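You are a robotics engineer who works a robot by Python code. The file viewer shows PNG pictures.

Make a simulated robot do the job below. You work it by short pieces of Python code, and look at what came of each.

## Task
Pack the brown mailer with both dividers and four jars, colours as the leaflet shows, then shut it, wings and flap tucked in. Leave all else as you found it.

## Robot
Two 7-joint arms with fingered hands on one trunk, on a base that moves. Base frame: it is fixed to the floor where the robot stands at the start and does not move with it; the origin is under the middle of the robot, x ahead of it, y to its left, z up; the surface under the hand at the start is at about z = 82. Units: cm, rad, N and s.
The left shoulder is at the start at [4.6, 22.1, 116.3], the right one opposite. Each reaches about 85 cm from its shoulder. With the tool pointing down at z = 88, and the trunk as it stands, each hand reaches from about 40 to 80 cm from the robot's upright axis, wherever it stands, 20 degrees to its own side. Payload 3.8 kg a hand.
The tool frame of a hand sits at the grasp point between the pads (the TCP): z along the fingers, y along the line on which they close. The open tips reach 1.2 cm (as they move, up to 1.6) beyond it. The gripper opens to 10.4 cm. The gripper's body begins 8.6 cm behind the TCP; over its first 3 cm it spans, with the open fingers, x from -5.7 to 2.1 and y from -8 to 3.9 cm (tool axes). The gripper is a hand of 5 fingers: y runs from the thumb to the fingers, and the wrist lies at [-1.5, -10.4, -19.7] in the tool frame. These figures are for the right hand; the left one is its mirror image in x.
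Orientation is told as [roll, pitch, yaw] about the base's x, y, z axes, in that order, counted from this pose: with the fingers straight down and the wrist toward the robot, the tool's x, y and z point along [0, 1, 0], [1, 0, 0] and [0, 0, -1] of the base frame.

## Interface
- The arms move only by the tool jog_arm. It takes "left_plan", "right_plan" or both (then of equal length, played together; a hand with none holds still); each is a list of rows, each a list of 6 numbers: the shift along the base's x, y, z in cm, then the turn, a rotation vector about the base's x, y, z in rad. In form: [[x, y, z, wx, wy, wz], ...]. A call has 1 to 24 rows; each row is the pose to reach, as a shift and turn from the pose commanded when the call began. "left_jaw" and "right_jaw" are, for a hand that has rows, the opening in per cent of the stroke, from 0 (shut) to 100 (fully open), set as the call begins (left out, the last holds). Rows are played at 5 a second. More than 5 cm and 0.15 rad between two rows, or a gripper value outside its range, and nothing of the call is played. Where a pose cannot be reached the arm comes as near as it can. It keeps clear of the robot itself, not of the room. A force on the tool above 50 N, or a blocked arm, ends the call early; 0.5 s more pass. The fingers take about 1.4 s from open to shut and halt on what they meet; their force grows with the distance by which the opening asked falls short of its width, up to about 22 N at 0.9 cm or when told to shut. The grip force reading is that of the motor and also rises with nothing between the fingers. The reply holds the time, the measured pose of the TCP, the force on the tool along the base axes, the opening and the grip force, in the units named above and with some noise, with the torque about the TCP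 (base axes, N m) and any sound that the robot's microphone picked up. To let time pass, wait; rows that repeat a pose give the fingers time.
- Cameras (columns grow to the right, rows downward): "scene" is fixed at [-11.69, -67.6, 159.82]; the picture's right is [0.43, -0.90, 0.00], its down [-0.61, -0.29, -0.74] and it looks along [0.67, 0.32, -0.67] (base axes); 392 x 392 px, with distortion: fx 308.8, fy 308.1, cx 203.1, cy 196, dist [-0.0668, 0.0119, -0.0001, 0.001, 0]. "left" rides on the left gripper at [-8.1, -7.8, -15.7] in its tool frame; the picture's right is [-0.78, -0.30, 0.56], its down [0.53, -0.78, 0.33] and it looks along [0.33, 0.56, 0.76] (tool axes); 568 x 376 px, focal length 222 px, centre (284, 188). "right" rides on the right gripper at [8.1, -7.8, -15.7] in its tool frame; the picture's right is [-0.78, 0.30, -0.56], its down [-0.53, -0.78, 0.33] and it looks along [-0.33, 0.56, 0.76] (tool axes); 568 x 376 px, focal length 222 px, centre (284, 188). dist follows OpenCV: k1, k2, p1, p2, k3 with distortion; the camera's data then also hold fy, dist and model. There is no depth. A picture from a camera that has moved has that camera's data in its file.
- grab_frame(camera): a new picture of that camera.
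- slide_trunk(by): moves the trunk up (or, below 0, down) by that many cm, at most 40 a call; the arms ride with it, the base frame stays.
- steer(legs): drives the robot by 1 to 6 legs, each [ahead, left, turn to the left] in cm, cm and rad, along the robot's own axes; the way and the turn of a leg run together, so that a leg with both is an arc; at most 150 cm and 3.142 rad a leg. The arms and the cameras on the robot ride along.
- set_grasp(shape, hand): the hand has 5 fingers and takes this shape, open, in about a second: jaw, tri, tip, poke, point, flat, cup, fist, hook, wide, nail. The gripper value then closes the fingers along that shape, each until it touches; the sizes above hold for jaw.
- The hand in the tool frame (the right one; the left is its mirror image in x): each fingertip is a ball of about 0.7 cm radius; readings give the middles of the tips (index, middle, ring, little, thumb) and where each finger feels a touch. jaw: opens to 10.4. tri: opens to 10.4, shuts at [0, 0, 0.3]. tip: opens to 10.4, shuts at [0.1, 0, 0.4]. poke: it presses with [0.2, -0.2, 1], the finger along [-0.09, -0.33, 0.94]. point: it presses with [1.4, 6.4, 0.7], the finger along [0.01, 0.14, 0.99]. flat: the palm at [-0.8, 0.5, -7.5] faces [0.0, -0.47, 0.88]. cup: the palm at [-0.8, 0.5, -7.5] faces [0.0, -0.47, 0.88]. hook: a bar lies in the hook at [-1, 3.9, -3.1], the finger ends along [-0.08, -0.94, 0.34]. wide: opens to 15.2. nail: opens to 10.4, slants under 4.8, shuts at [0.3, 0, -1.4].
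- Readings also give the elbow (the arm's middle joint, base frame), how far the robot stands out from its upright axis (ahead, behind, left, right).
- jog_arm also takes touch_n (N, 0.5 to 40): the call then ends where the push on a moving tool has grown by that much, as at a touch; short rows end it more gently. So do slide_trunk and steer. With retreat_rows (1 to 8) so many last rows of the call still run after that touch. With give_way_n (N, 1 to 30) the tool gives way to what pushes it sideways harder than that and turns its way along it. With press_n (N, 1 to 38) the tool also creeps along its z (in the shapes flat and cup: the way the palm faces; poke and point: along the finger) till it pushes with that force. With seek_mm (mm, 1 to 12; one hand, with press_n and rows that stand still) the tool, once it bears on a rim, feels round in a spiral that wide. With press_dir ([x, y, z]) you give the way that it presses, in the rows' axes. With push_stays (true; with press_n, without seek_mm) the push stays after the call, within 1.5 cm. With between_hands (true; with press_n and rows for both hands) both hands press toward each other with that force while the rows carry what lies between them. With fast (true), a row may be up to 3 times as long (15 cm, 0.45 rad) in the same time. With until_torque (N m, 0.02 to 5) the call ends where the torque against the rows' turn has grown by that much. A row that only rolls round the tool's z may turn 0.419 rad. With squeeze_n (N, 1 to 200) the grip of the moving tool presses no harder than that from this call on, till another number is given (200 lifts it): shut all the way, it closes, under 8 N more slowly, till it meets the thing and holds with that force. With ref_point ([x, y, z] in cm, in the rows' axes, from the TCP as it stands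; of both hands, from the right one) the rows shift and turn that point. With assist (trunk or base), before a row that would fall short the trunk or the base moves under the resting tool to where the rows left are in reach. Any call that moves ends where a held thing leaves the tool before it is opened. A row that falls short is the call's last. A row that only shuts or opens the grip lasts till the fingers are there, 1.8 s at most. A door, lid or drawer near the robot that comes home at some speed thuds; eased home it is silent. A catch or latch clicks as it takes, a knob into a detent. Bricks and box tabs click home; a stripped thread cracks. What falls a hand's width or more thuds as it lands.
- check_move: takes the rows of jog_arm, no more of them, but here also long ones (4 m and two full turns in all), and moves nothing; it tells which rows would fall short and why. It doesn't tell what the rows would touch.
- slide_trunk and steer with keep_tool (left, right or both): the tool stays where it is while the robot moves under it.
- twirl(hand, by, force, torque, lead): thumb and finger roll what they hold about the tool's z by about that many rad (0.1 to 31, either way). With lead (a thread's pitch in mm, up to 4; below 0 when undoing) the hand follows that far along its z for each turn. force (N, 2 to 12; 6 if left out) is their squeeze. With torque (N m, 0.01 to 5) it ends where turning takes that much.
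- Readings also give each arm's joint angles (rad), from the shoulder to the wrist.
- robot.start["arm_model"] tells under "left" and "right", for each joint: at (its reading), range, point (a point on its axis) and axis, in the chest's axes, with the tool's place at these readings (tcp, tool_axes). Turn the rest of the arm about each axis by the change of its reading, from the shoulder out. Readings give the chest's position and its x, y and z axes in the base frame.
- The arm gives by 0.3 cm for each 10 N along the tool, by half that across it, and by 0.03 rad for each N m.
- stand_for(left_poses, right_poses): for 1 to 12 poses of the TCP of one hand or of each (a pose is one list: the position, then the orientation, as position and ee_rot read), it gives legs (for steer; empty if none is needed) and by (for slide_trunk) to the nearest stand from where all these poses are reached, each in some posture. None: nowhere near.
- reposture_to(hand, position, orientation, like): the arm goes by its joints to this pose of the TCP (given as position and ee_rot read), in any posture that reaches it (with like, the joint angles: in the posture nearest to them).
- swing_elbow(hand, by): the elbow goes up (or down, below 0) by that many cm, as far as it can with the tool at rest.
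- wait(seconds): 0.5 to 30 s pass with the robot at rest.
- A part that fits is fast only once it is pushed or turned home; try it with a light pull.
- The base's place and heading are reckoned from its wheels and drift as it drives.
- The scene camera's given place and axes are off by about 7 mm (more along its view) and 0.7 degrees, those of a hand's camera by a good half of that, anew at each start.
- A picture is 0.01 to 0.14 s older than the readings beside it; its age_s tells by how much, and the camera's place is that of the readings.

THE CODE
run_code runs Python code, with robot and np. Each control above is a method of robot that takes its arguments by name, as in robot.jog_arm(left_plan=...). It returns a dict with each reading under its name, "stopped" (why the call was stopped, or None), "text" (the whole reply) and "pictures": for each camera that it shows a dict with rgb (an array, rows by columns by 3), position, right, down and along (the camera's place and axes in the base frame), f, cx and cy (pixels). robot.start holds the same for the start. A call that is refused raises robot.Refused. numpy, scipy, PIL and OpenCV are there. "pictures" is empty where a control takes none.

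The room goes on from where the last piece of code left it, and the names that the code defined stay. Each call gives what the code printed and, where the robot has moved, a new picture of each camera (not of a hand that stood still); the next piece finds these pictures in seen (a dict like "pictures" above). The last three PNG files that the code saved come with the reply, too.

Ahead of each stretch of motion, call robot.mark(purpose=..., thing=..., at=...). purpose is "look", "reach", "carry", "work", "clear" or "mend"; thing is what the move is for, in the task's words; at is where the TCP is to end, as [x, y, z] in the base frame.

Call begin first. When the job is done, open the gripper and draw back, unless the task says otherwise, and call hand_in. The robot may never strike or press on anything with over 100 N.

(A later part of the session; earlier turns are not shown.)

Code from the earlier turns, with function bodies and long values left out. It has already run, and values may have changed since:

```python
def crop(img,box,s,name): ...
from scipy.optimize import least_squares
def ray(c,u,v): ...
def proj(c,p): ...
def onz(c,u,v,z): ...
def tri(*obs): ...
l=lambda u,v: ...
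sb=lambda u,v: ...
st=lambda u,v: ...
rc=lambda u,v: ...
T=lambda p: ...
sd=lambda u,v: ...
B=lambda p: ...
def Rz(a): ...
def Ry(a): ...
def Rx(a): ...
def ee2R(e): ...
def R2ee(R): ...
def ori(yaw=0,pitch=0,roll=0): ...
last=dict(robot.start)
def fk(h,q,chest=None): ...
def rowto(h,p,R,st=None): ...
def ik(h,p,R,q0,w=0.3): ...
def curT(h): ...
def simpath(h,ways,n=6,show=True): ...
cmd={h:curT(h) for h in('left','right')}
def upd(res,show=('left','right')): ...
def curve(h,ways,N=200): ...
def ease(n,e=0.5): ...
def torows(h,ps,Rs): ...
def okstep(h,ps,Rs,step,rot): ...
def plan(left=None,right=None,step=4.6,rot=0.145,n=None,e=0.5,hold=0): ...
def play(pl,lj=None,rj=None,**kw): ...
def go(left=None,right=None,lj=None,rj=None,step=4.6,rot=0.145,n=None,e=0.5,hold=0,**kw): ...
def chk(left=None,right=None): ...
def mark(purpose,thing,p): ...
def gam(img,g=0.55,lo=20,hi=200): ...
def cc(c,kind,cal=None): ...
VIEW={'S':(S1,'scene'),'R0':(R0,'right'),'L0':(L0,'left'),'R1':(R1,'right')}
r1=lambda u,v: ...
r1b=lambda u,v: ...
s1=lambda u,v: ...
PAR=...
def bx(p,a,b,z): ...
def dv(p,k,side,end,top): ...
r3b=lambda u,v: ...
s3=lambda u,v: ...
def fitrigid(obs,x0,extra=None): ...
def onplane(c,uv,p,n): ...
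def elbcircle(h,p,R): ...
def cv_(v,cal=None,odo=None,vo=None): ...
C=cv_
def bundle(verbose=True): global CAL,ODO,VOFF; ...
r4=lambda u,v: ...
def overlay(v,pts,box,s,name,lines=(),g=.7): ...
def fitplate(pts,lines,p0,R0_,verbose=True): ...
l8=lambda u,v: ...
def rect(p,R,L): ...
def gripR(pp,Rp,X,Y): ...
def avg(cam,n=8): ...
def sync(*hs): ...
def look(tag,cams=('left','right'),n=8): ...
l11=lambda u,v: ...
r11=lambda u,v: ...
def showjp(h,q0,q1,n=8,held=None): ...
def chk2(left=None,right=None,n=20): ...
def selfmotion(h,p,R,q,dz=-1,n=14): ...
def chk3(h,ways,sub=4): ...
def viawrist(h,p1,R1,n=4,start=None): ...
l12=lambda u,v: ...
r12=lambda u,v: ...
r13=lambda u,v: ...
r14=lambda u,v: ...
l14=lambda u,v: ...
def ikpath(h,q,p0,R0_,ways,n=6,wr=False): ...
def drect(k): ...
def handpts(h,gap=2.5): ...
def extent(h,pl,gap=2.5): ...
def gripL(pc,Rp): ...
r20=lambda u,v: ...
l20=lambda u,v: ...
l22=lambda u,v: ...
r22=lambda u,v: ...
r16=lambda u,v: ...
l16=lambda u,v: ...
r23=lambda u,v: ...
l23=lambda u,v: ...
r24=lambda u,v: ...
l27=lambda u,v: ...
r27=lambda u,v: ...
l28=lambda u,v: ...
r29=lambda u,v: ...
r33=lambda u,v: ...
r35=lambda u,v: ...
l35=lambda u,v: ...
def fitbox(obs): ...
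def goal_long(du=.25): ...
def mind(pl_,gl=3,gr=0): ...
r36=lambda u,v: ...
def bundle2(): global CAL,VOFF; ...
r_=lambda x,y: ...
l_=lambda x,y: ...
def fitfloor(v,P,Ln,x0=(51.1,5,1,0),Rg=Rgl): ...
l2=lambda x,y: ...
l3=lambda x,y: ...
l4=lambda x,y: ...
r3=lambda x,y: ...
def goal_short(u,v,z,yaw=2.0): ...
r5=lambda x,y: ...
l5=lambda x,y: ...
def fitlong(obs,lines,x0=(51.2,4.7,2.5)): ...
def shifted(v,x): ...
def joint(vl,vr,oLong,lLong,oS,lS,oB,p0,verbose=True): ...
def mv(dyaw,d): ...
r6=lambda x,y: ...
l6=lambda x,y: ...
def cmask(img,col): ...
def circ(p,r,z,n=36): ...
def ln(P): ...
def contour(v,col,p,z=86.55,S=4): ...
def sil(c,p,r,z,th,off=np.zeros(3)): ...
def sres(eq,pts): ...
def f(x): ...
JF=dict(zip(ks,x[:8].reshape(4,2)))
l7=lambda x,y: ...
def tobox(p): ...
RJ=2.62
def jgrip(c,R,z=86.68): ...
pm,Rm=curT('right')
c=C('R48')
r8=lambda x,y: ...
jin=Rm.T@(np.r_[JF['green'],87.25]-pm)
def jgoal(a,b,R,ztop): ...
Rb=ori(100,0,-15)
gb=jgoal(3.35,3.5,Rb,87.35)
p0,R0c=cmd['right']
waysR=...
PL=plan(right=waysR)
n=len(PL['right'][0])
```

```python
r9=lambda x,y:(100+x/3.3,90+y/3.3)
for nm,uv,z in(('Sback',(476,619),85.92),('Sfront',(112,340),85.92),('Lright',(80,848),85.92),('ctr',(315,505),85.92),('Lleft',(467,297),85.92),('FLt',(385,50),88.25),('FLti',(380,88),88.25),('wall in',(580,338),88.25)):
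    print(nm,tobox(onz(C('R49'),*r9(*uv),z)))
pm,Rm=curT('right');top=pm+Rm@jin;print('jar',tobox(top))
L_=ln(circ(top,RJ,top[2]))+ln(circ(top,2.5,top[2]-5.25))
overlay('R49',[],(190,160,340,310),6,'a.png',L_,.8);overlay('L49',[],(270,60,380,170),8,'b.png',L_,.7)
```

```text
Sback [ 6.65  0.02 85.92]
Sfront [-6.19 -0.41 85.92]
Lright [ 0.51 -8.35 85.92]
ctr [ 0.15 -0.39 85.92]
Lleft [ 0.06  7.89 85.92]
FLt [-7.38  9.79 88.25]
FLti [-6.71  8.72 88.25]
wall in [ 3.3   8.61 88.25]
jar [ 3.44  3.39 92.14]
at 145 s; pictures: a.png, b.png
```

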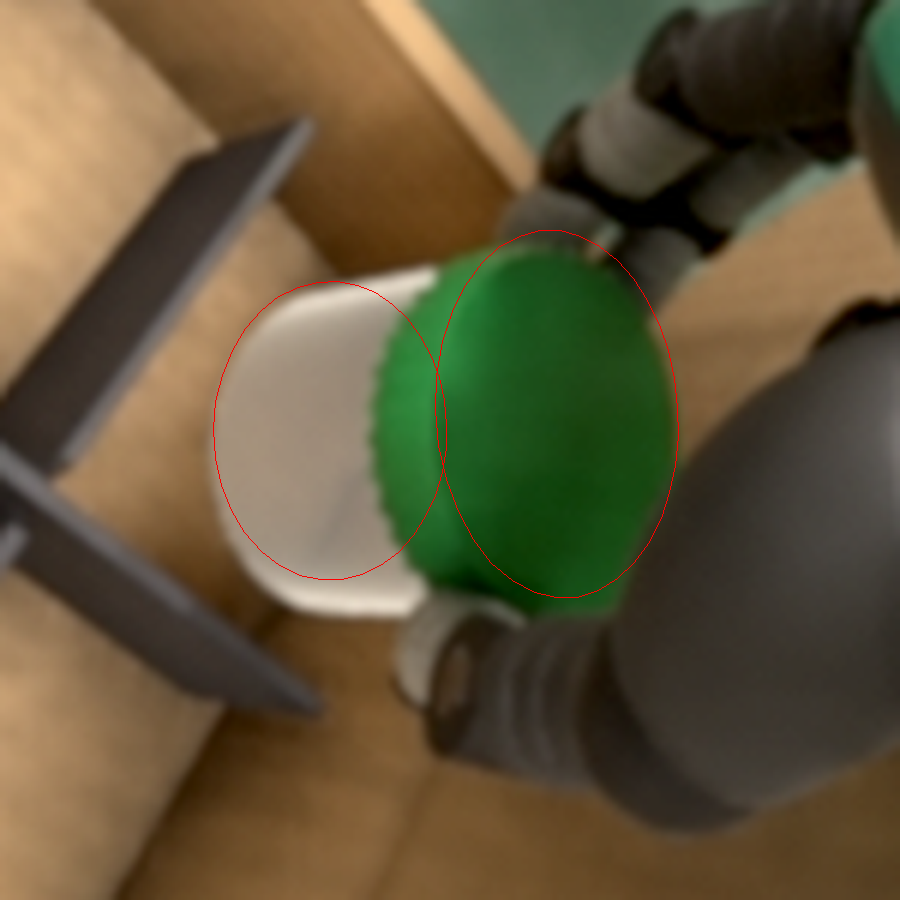

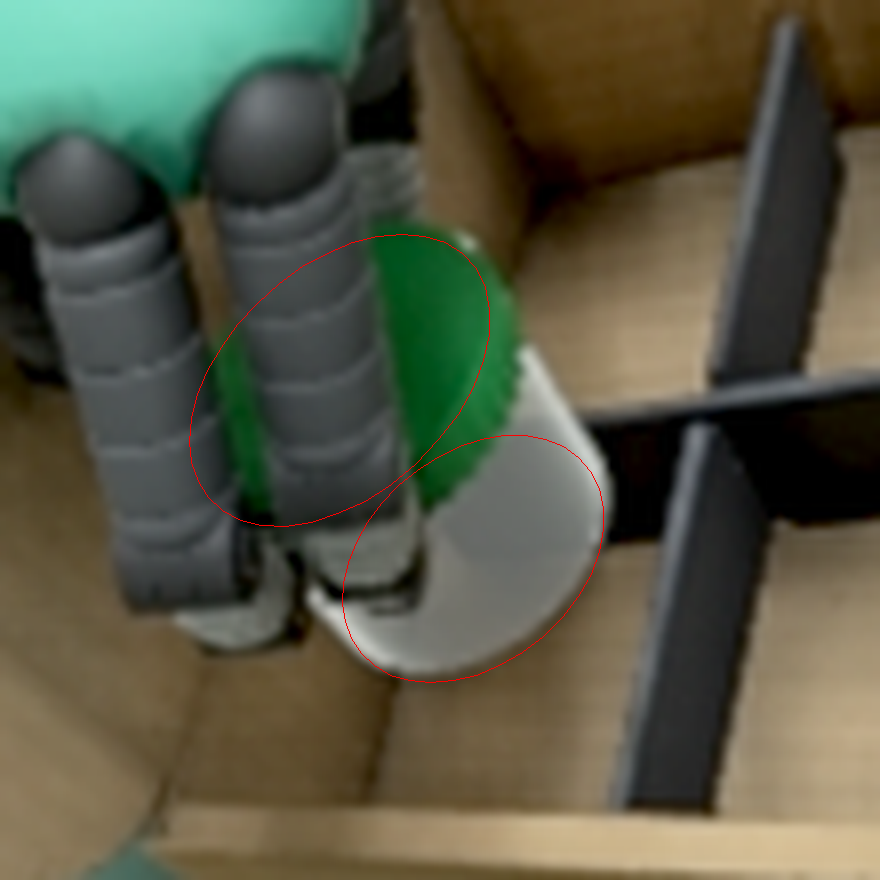

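```python
pc,Rc=cmd['right']
zs=[-.8,-1.8,-2.8,-3.7,-4.3,-4.7,-5.0,-5.25]
play({'right':(np.array([pc+[-.05,0.05,z] for z in zs]),[Rc]*len(zs))},touch_n=2)
look('50')
crop(gam(VIEW['R50'][0]['rgb'],.8),(100,60,400,350),3.3,'a.png')
crop(gam(VIEW['L50'][0]['rgb'],.7),(250,0,445,200),4.8,'b.png')
```

```text
right p [54.29  8.58 87.27] eul [-15.5   0.  100.2] F [ 1.16 -0.16 -0.1 ] tq [-0.02, -0.03, 0.0] gap 4.73 grip 8.3 elb [ 35. -29.  98.] q [0.953, 0.213, -0.705, 1.367, 0.897, -1.244, -0.778]
  | right_touch: [[0.75, 2.51, 0.45], [-0.98, 2.53, 0.41], -, -, [-0.07, -2.84, 0.28]]
  | right joints allow a turn about the tool's z of: [2.094, -1.047]
  | stops so far: 1
  | stopped in row 8 (right hand): the force on the tool changed by as much as was asked; the commanded pose now lies on the row's line, as far along as the tool got
STOPPED stopped in row 8 (right hand): the force on the tool changed by as much as was asked; the commanded pose now lies on the row's line, as far along as the tool got
at 148 s; pictures: scene, right, a.png, b.png
```

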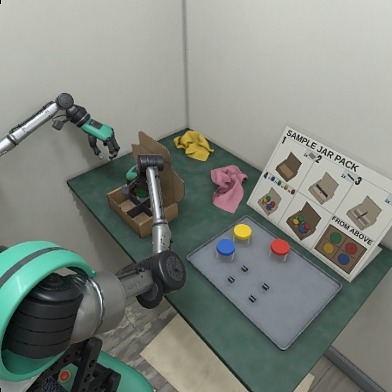

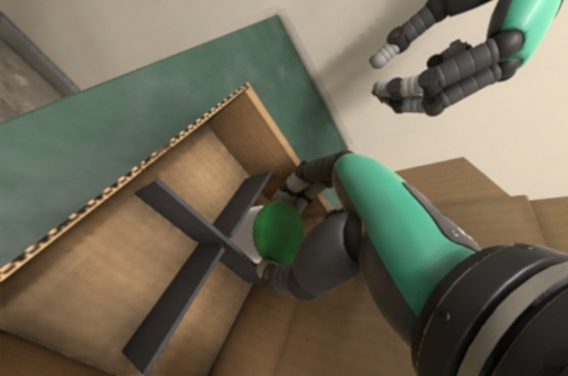

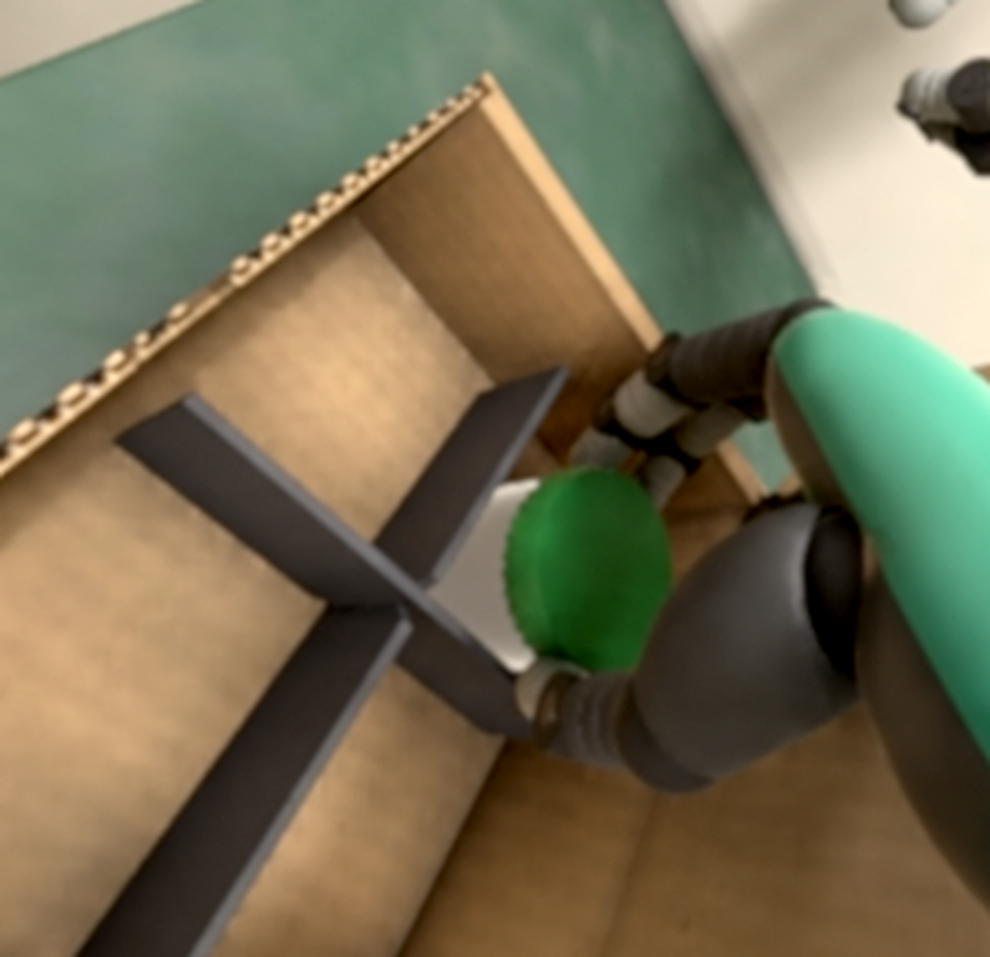

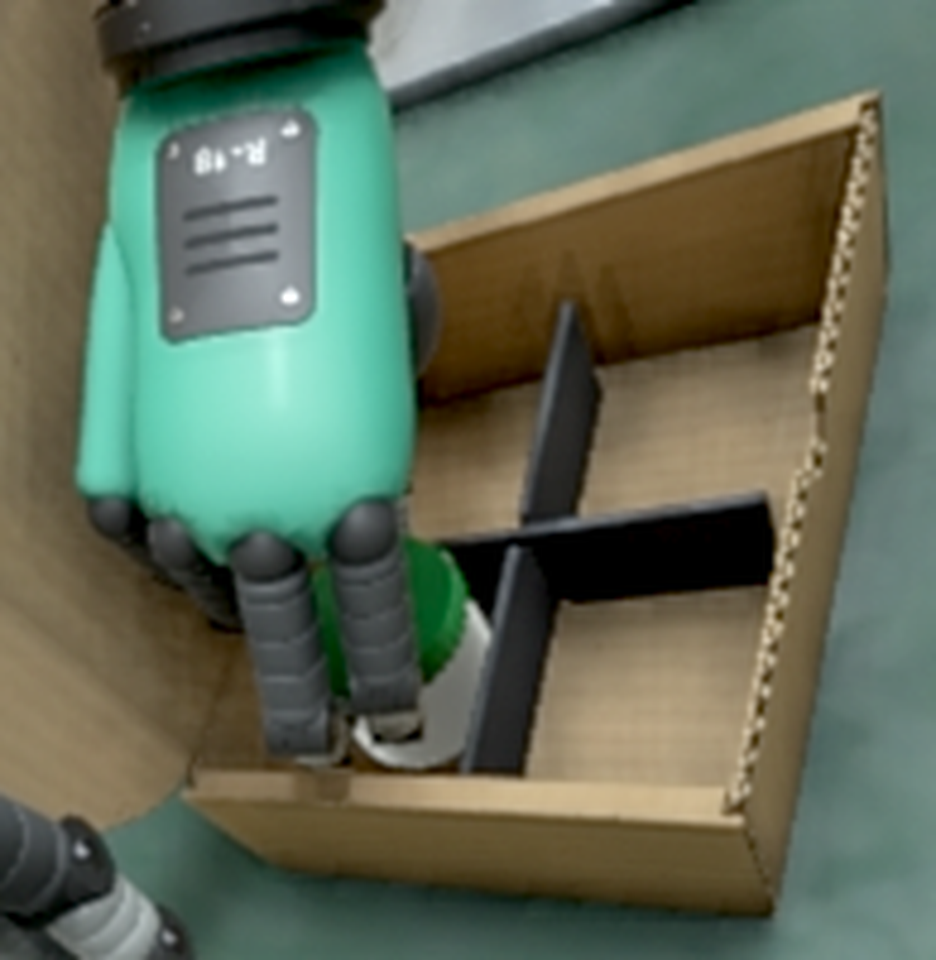

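```python
pc,Rc=cmd['right']
mark('clear','green jar',pc+[0,0,3])
play({'right':(np.array([pc,pc,pc+[0,0,.7],pc+[-.1,0,2.2],pc+[-.3,-.1,4.2]]),[Rc]*5)},rj=55)
Ra=ori(62,0,0);g=jgrip(JF['yellow']-[.1,0],Ra)
waysR=[((52.8,2,94),ori(96,0,-13)),((53,-11,95.5),ori(82,0,-8)),((62,-24,94),ori(66,0,-2)),(g+[0,0,3.5],Ra),(g,Ra)]
PL=plan(right=waysR);extent('right',PL,7.5);print(PL['right'][0],chk2(right=waysR))
look('51',('left',));crop(gam(VIEW['L51'][0]['rgb'],.7),(250,0,445,200),4.8,'b.png')
```

```text
right p [54.11  8.52 91.42] eul [-15.5  -0.1 100.2] F [-0.   -0.76  0.  ] tq [-0.02, -0.01, -0.01] gap 5.68 grip 0.1 elb [ 36. -29.  99.] q [1.005, 0.215, -0.686, 1.415, 0.913, -1.326, -0.73]
  | right joints allow a turn about the tool's z of: [2.269, -1.222]
  | stops so far: 1
right n 14 max u near lid 57.7 max v 13.1 min z 85.8
[[ 53.53   6.74  92.32]
 [ 53.03   4.46  93.29]
 [ 52.8    1.62  94.07]
 [ 52.82  -1.83  94.67]
 [ 52.87  -5.76  95.18]
 [ 52.96  -9.78  95.48]
 [ 53.56 -13.64  95.45]
 [ 55.71 -17.45  95.18]
 [ 58.62 -20.85  94.73]
 [ 61.42 -23.49  94.15]
 [ 64.25 -25.53  93.07]
 [ 66.53 -26.8   91.19]
 [ 66.72 -26.9   89.16]
 [ 66.72 -26.9   87.03]] every row is in reach
at 150 s; pictures: scene, right, b.png
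```

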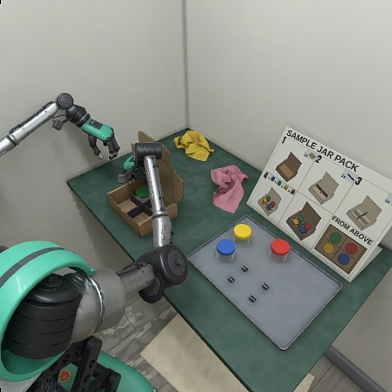

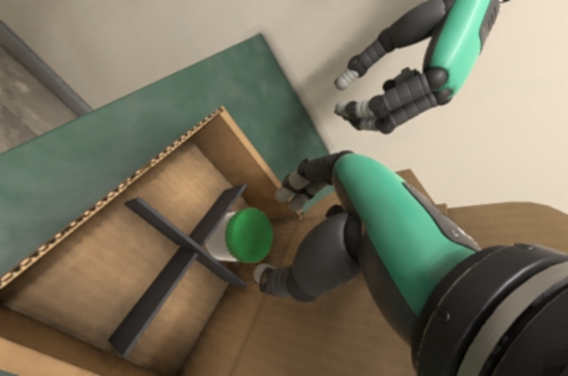

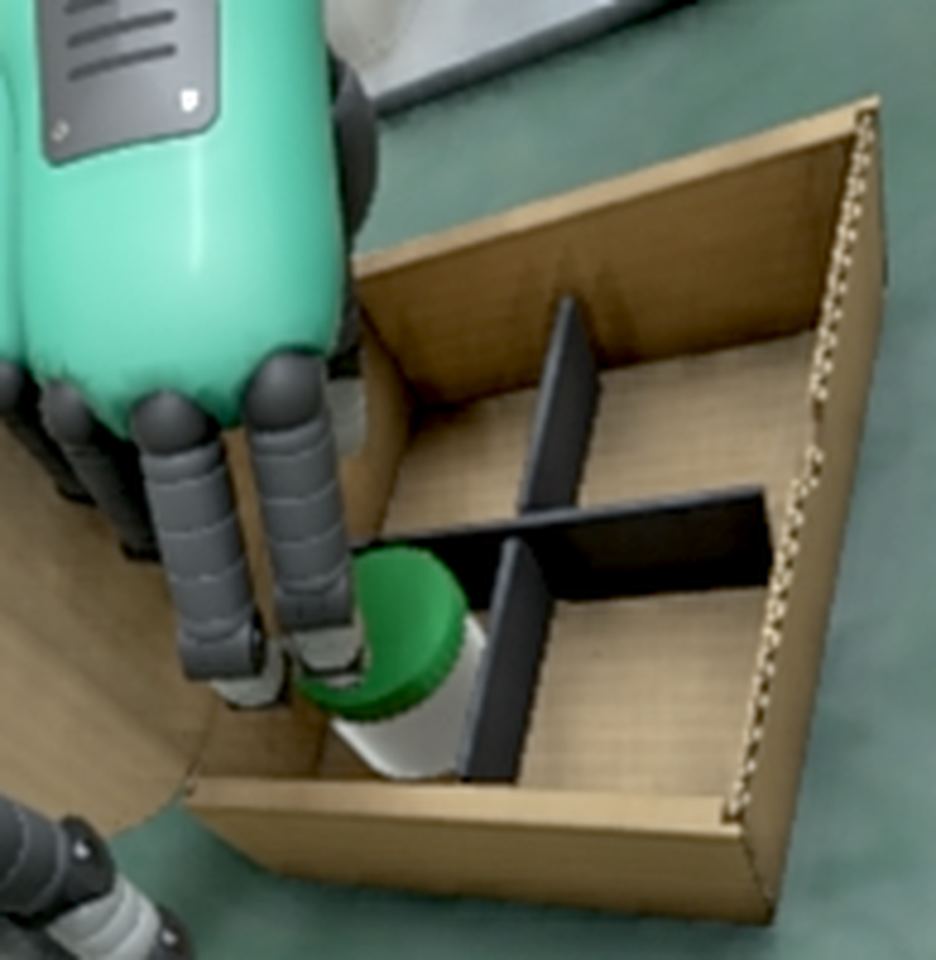

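```python
look('51',('right',))
crop(gam(VIEW['R51'][0]['rgb'],.8),(0,90,300,376),3.5,'a.png')
l8=lambda x,y:(250+x/4.8,y/4.8)
for nm,uv,z in(('Sfront',(760,490),85.92),('Lright',(567,297),85.92),('ctr',(517,525),85.92),('FRt',(878,95),88.25),('FLt',(738,832),88.25),('BLt',(182,800),88.25)):
    print(nm,tobox(onz(C('L51'),*l8(*uv),z)))
print()
for nm,uv,z in(('Sfront',(762,497),85.92),('Lright',(567,302),85.92),('ctr',(519,532),85.92),('FRt',(881,88),88.25),('FLt',(743,822),88.25),('BLt',(184,793),88.25)):
    print(nm,tobox(onz(C('L50'),*l8(*uv),z)))
```

```text
Sfront [-6.07 -0.38 85.92]
Lright [ 0.44 -8.43 85.92]
ctr [ 0.24 -0.19 85.92]
FRt [ -7.55 -10.    88.25]
FLt [-7.46 10.05 88.25]
BLt [ 7.52  9.98 88.25]

Sfront [-6.15 -0.15 85.92]
Lright [ 0.4  -8.22 85.92]
ctr [ 0.13  0.06 85.92]
FRt [ -7.58 -10.2   88.25]
FLt [-7.52  9.81 88.25]
BLt [ 7.51  9.75 88.25]
at 150 s; pictures: a.png
```

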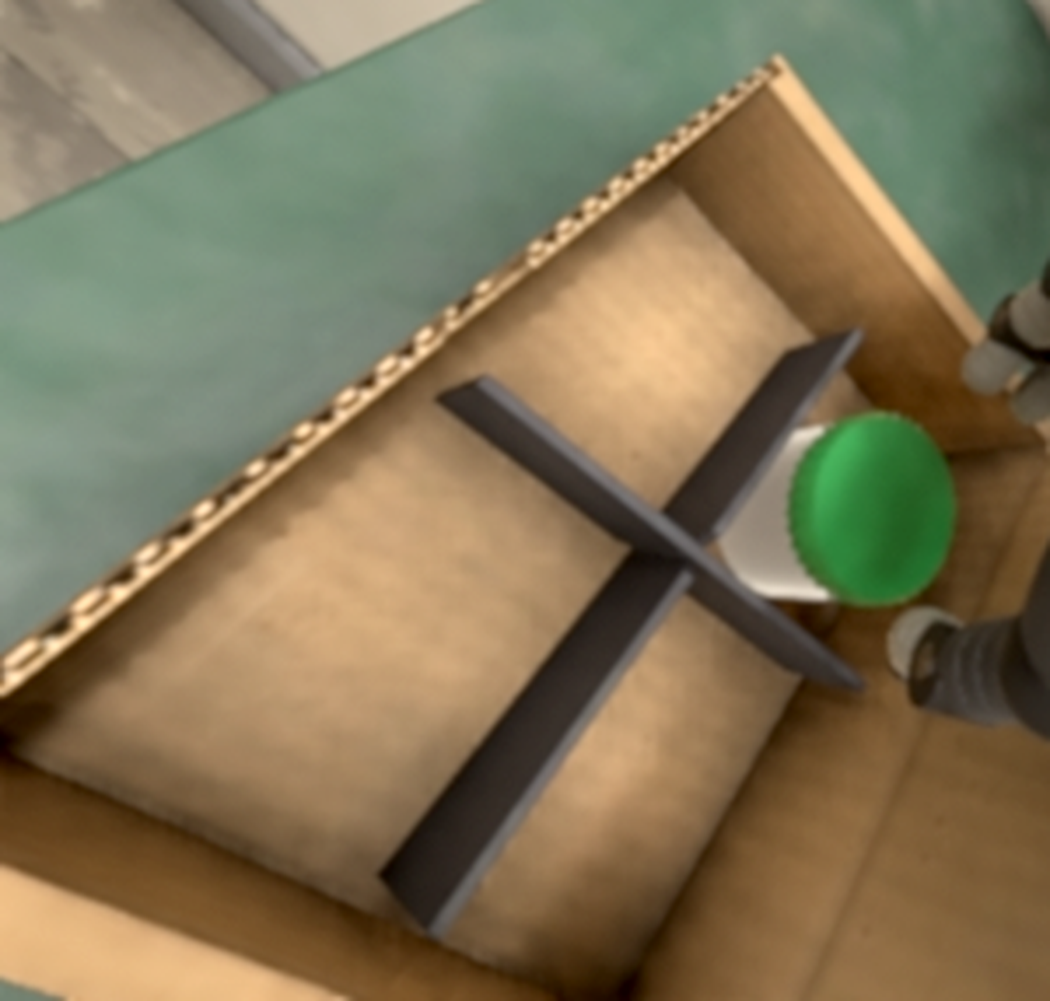

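```python
r10=lambda x,y:(x/3.5,90+y/3.5)
for nm,uv,z in(('Sback',(864,686),85.92),('Sfront',(486,377),85.92),('Lright',(438,934),85.92),('Lright bot',(378,878),82.1),('Lleft',(861,329),85.92),('Lleft bot',(785,352),82.1),('FLt',(783,53),88.25),('FLti',(773,90),88.25),('Lwall in',(968,350),88.25),('Rwall in',(0,866),88.25),('Rwall in',(345,998),88.25),('Rwall floor',(200,830),82.1),('Rwall floor',(520,975),82.1),('Lwall floor',(680,190),82.1),('Lwall floor',(810,335),82.1)):
    print(nm,tobox(onz(C('R51'),*r10(*uv),z)))
def fitjar(v,k,p,z=87.35):
    pts=contour(v,k,p,z-.6);s=least_squares(lambda x:sres(sil(C(v),x,RJ,z,1.12),pts),p,loss='soft_l1',f_scale=.3);return s.x
gj=fitjar('R51','green',bx(PAR,3.4,3.3,0)[:2]);print(tobox(np.r_[gj,0]))
```

```text
Sback [ 6.73 -0.28 85.92]
Sfront [-6.06 -0.38 85.92]
Lright [ 0.51 -8.42 85.92]
Lright bot [ 0.33 -8.47 82.1 ]
Lleft [ 0.2   7.89 85.92]
Lleft bot [ 0.08  7.67 82.1 ]
FLt [-7.4  10.24 88.25]
FLti [-6.85  9.1  88.25]
Lwall in [ 2.55  8.77 88.25]
Rwall in [-5.8  -9.14 88.25]
Rwall in [-1.15 -9.16 88.25]
Rwall floor [-3.06 -8.89 82.1 ]
Rwall floor [ 4.51 -8.96 82.1 ]
Lwall floor [-6.    8.94 82.1 ]
Lwall floor [ 0.4   8.89 82.1 ]
[3.54 3.5  0.  ]
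at 150 s; pictures: none, as the robot has not moved
```

```python
PAR.update(bv=PAR['bv']-0.03)
Ra=ori(62,0,0);g=jgrip(JF['yellow']-[.05,0],Ra,86.83)
waysR=[((52.6,2,94),ori(96,0,-14)),((52.6,-11,95.5),ori(82,0,-10)),((62,-24,94),ori(66,0,-2)),(g+[0,0,3.5],Ra),(g,Ra)]
PL=plan(right=waysR,n=15,e=.6);extent('right',PL,7.5)
mark('reach','yellow jar',g)
play(PL,rj=74)
look('52',('right',))
overlay('R52',[],(180,130,360,320),5,'a.png',ln(circ(JF['yellow'],RJ,87.25))+ln(circ(JF['yellow'],RJ,86.13)),1)
pm,Rm=curT('right');yj=fitjar('R52','yellow',JF['yellow'],87.28);print(yj,Rm.T@(np.r_[yj,87.28]-pm))
```

```text
right n 15 max u near lid 57.3 max v 13.4 min z 86.0
right p [ 66.95 -26.99  87.28] eul [ 0.3 -0.1 61.9] F [-0.24  0.55 -0.2 ] tq [0.0, -0.01, 0.02] gap 7.43 grip 0.0 elb [ 33. -47.  99.] q [0.665, 0.747, -0.138, 1.381, 1.162, -1.374, -0.681]
  | right joints allow a turn about the tool's z of: [2.269, -1.047]
  | stops so far: 1
[ 66.78 -26.79] [0.24 0.1  0.  ]
at 154 s; pictures: scene, right, a.png
```

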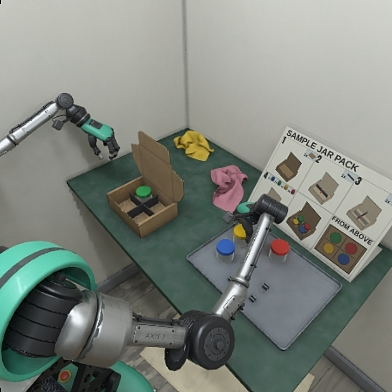

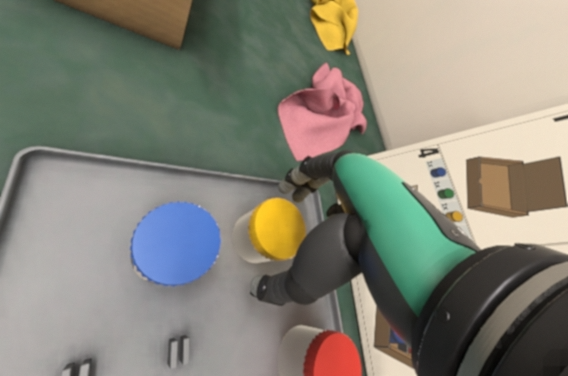

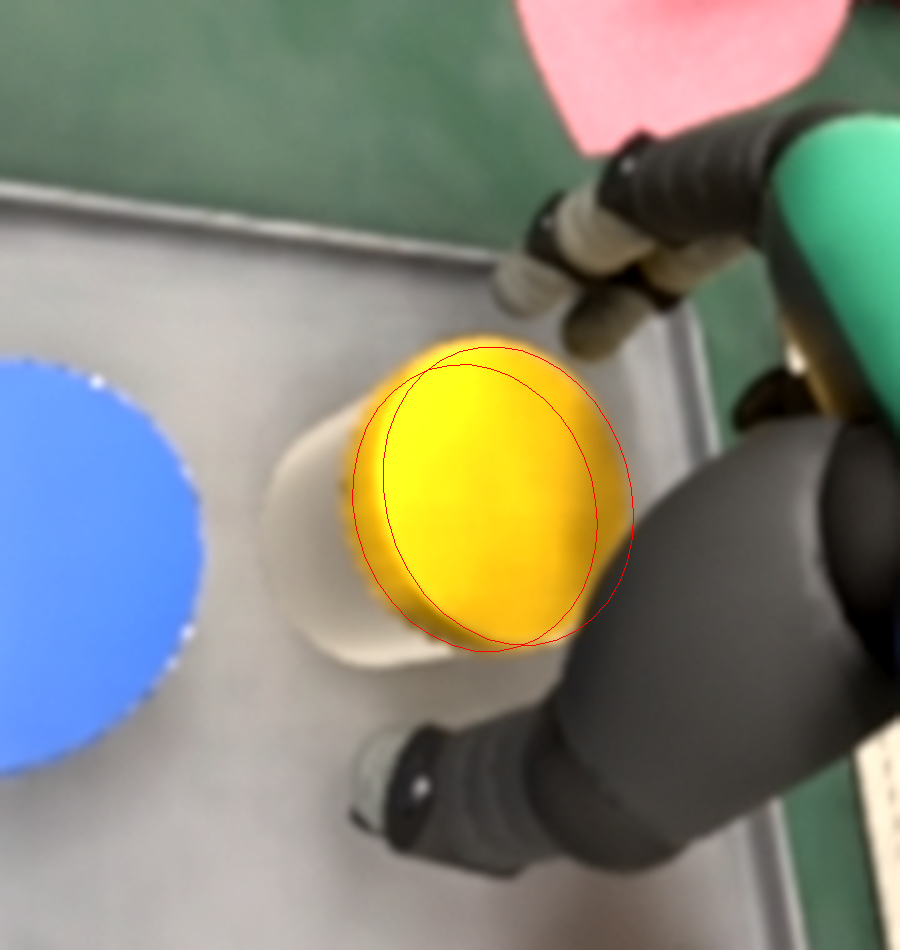

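```python
go(right=[cmd['right']],n=1,rj=0,squeeze_n=8)
assert 4.3<last['right_finger_gap']<5.3
jin=np.array([0.03,-.03,0.]);Rb=ori(90,0,0);gb=jgoal(-2.9,3.15,Rb,87.45);print(gb)
p0,R0c=cmd['right']
waysR=[(p0+[0,0,3.5],R0c),((64,-25.5,94.3),ori(64)),((52,-16,96),ori(76)),((48.3,-3,95),ori(86)),((48,6,93.8),Rb),(gb+[0,0,4.9],Rb)]
PL=plan(right=waysR);extent('right',PL,5);print(PL['right'][0])
mark('carry','yellow jar',gb)
play(PL)
look('53')
crop(gam(VIEW['R53'][0]['rgb'],.8),(100,90,400,376),3.3,'a.png')
crop(gam(VIEW['L53'][0]['rgb'],.7),(250,0,465,200),4.8,'b.png')
```

```text
right p [ 66.91 -26.98  87.32] eul [ 0.2 -0.1 61.9] F [ 1.06 -0.2   1.2 ] tq [0.02, 0.01, -0.02] gap 4.83 grip 7.5 elb [ 33. -47.  99.] q [0.665, 0.749, -0.138, 1.384, 1.161, -1.374, -0.679]
  | left_mean force: [-0.03, 0.21, -0.16]
  | right_mean force: [0.03, -0.13, 0.01]
  | right_touch: [[0.71, 2.68, 0.38], [-0.71, 2.67, 0.51], -, -, [0.06, -2.49, 0.28]]
  | right joints allow a turn about the tool's z of: [2.269, -1.047]
  | stops so far: 1
[47.98  8.09 87.45]
right n 15 max u near lid 55.6 max v 13.7 min z 88.0
[[ 66.77 -26.9   89.18]
 [ 66.63 -26.83  91.42]
 [ 64.76 -25.91  93.87]
 [ 62.32 -24.53  94.77]
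 [ 59.09 -22.55  95.37]
 [ 55.55 -19.98  95.79]
 [ 52.63 -17.    95.99]
 [ 50.89 -13.64  95.93]
 [ 49.51  -9.68  95.65]
 [ 48.59  -5.62  95.26]
 [ 48.24  -1.93  94.9 ]
 [ 48.1    1.47  94.58]
 [ 48.02   4.37  94.17]
 [ 47.99   6.56  93.56]
 [ 47.98   8.09  92.35]]
right p [48.01  8.04 92.34] eul [-0.2  0.1 89.7] F [-0.1  0.5 -0.2] tq [-0.01, -0.02, -0.01] gap 4.67 grip 7.8 elb [ 35. -29.  99.] q [0.974, 0.211, -0.679, 1.522, 0.955, -1.454, -0.363]
  | right_touch: [[0.69, 2.64, 0.39], [-0.66, 2.59, 0.44], -, -, [-0.06, -2.67, 0.23]]
  | right joints allow a turn about the tool's z of: [1.745, -1.222]
  | stops so far: 1
at 159 s; pictures: scene, right, a.png, b.png
```

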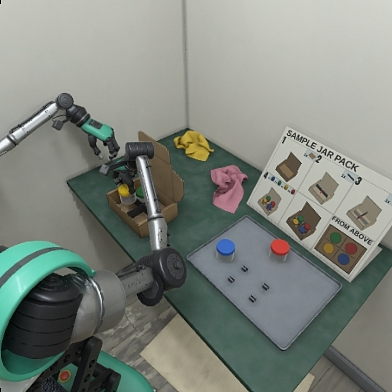

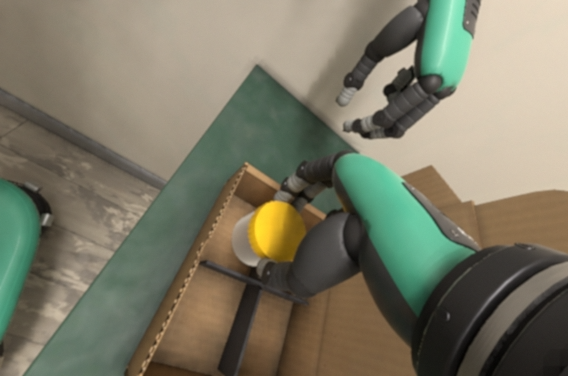

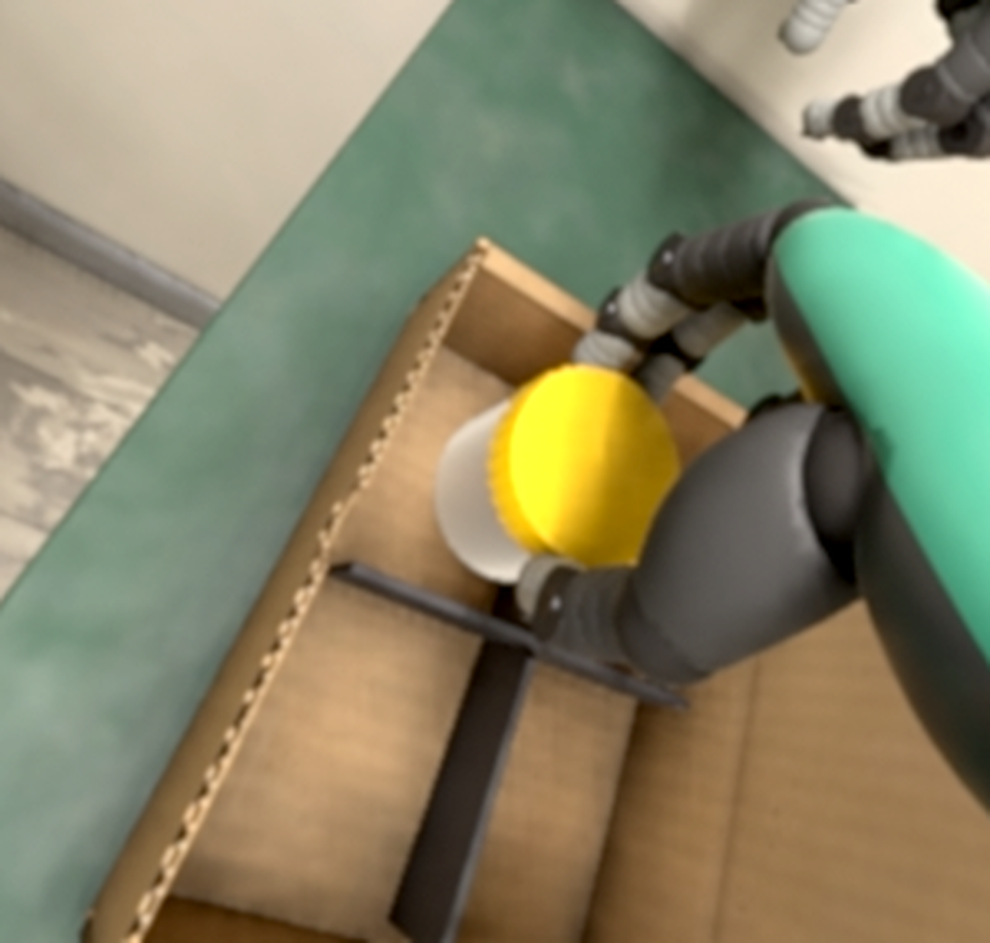

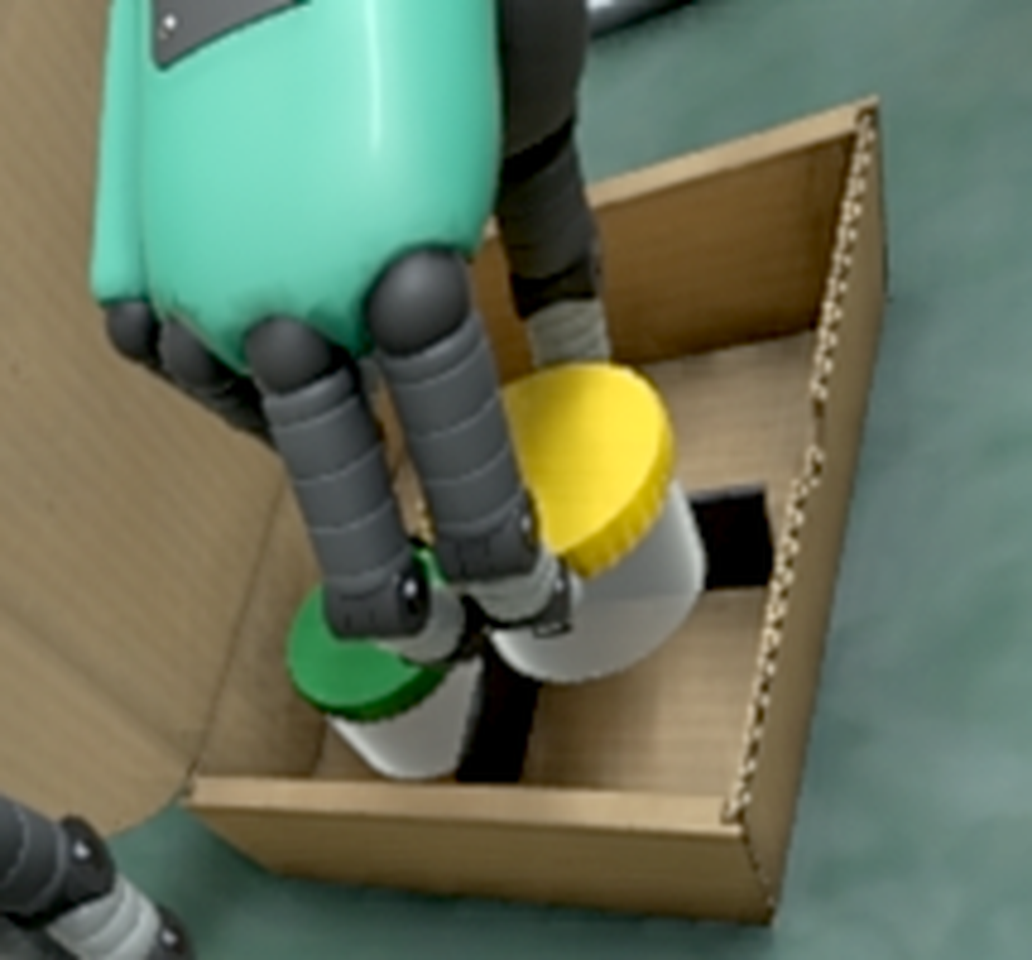

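```python
for nm,uv,z in(('Sback',(690,703),85.92),('Sfront',(347,567),85.92),('L',(528,660),85.92),('L',(452,935),85.92),('FLt',(483,237),88.25),('wall in',(583,330),88.25)):
    print(nm,tobox(onz(C('R53'),*r9(*uv),z)))
pm,Rm=curT('right');yj=fitjar('R53','yellow',pm[:2],pm[2]+.1);print(tobox(np.r_[yj,0]))
jb=tobox(np.r_[yj,0]);assert -3.3<jb[0]<-2.65 and 2.7<jb[1]<3.5
pc,Rc=cmd['right']
zs=[-.8,-1.8,-2.8,-3.7,-4.3,-4.7,-5.0,-5.25]
play({'right':(np.array([pc+[0,0,z] for z in zs]),[Rc]*len(zs))},touch_n=2)
look('54')
crop(gam(VIEW['R54'][0]['rgb'],.8),(100,90,400,376),3.3,'a.png')
crop(gam(VIEW['L54'][0]['rgb'],.7),(250,0,465,200),4.8,'b.png')
```

```text
Sback [ 6.61 -0.29 85.92]
Sfront [-6.41 -0.62 85.92]
L [ 0.02 -1.03 85.92]
L [ 0.33 -7.89 85.92]
FLt [-7.58 10.04 88.25]
wall in [-3.02  9.03 88.25]
[-3.13  3.11  0.  ]
right p [47.82  7.93 87.41] eul [-0.3  0.1 89.6] F [ 0.43 -0.25 -0.8 ] tq [-0.01, 0.02, 0.03] gap 4.67 grip 8.8 elb [ 34. -30.  97.] q [0.897, 0.222, -0.705, 1.496, 0.927, -1.365, -0.41]
  | right_touch: [[0.74, 2.6, 0.39], [-0.65, 2.52, 0.37], -, -, [-0.06, -2.53, 0.22]]
  | right joints allow a turn about the tool's z of: [2.094, -1.222]
  | stops so far: 1
  | stopped in row 8 (right hand): the force on the tool changed by as much as was asked; the commanded pose now lies on the row's line, as far along as the tool got
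STOPPED stopped in row 8 (right hand): the force on the tool changed by as much as was asked; the commanded pose now lies on the row's line, as far along as the tool got
at 162 s; pictures: scene, right, a.png, b.png
```

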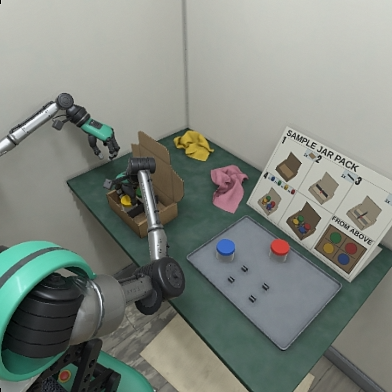

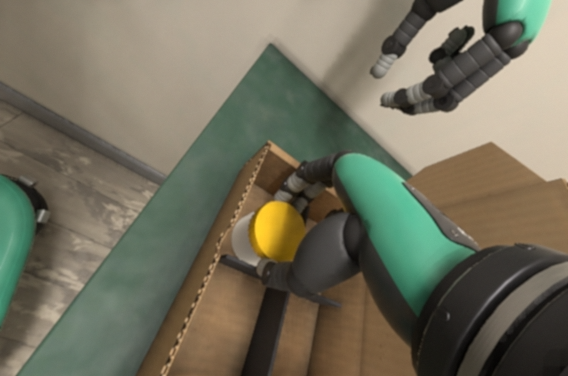

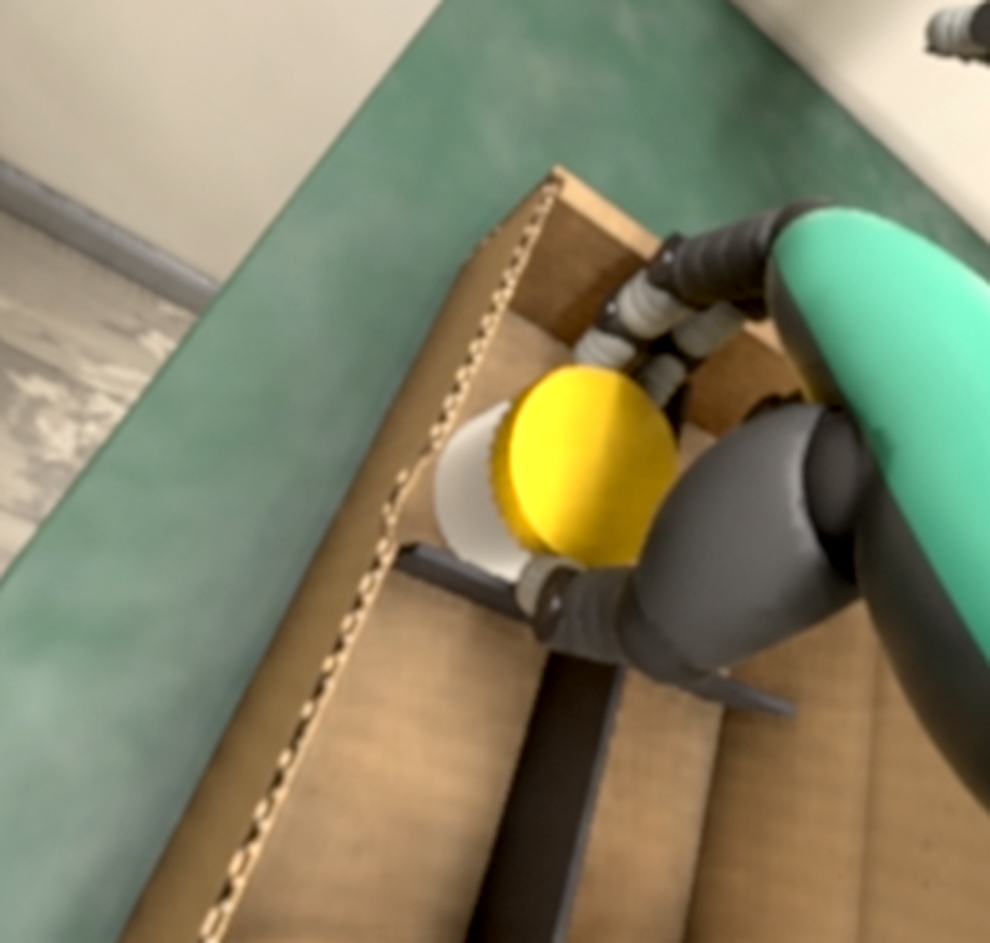

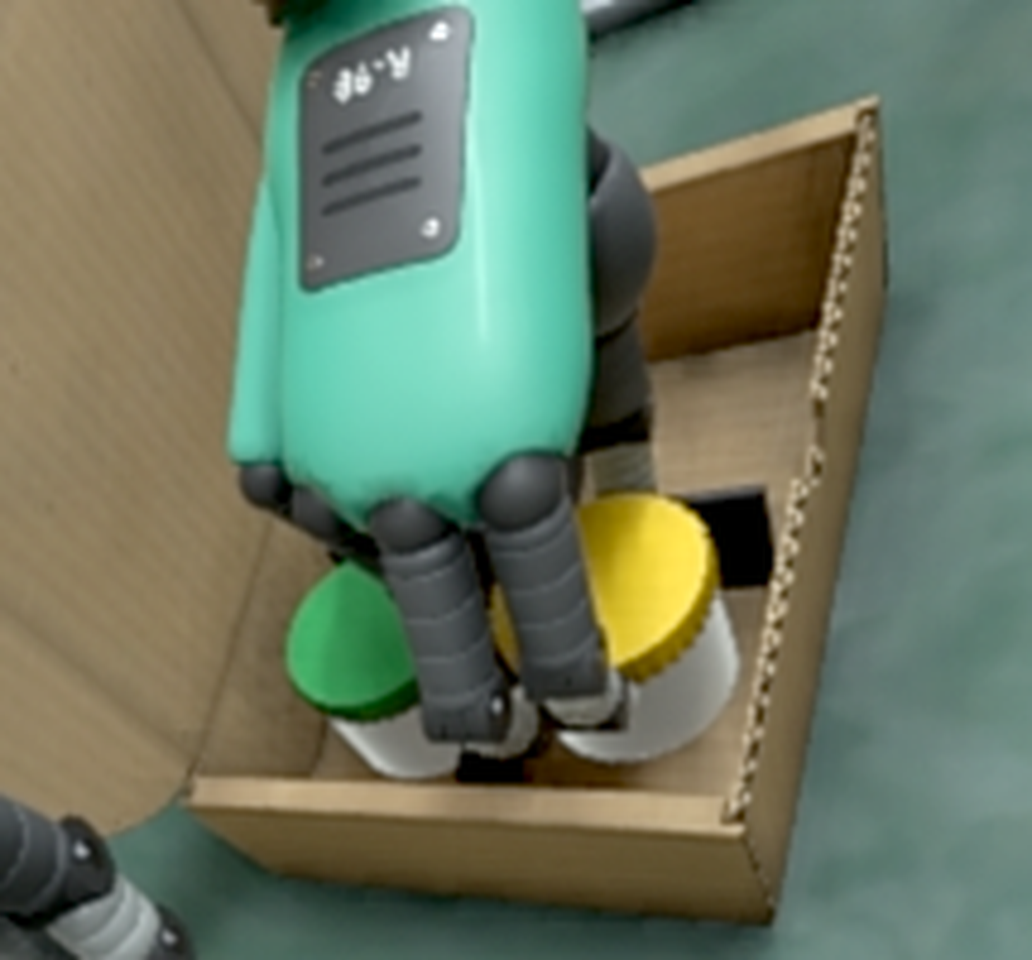

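```python
pc,Rc=cmd['right']
mark('clear','yellow jar',pc+[0,0,4])
play({'right':(np.array([pc,pc+[0,0,.1],pc+[0,0,1.0],pc+[0,0,2.6],pc+[0,-.3,4.6]]),[Rc]*5)},rj=54)
Ra=ori(55,0,-15);g=jgrip(JF['red']-[.1,0],Ra,86.75)
waysR=[((48.5,1,94.5),ori(86,0,-3)),((52,-13,95.5),ori(76,0,-9)),((64,-31,94.3),ori(60,0,-14)),(g-Ra[:,2]*3.8,Ra),(g,Ra)]
PL=plan(right=waysR,e=.6);extent('right',PL,7.5)
assert 'every' in chk2(right=waysR)
mark('reach','red jar',g)
play(PL,rj=74)
look('55')
overlay('R55',[],(180,130,360,320),5,'a.png',ln(circ(JF['red'],RJ,87.25))+ln(circ(JF['red'],RJ,86.13)),1)
pm,Rm=curT('right');yj=fitjar('R55','red',JF['red'],87.3);print(yj,Rm.T@(np.r_[yj,87.3]-pm))
crop(gam(VIEW['L55'][0]['rgb'],.7),(250,0,465,200),4.8,'b.png')
```

```text
right p [48.12  7.5  92.11] eul [-0.3  0.  89.6] F [-0.19 -0.84  0.2 ] tq [0.02, 0.0, 0.01] gap 5.62 grip 0.0 elb [ 35. -30.  98.] q [0.96, 0.223, -0.675, 1.545, 0.956, -1.456, -0.361]
  | right joints allow a turn about the tool's z of: [1.745, -1.396]
  | stops so far: 1
right n 17 max u near lid 55.7 max v 12.6 min z 85.6
right p [ 70.74 -38.18  87.1 ] eul [-14.5   0.1  55.4] F [ 0.04 -0.09 -0.3 ] tq [0.01, 0.0, 0.0] gap 7.74 grip 0.1 elb [ 31. -51. 100.] q [0.508, 0.901, -0.028, 1.396, 1.112, -1.18, -0.791]
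  | right joints allow a turn about the tool's z of: [3.316, -1.222]
  | stops so far: 1
[ 70.58 -38.42] [-0.05 -0.29 -0.19]
at 168 s; pictures: scene, right, a.png, b.png
```

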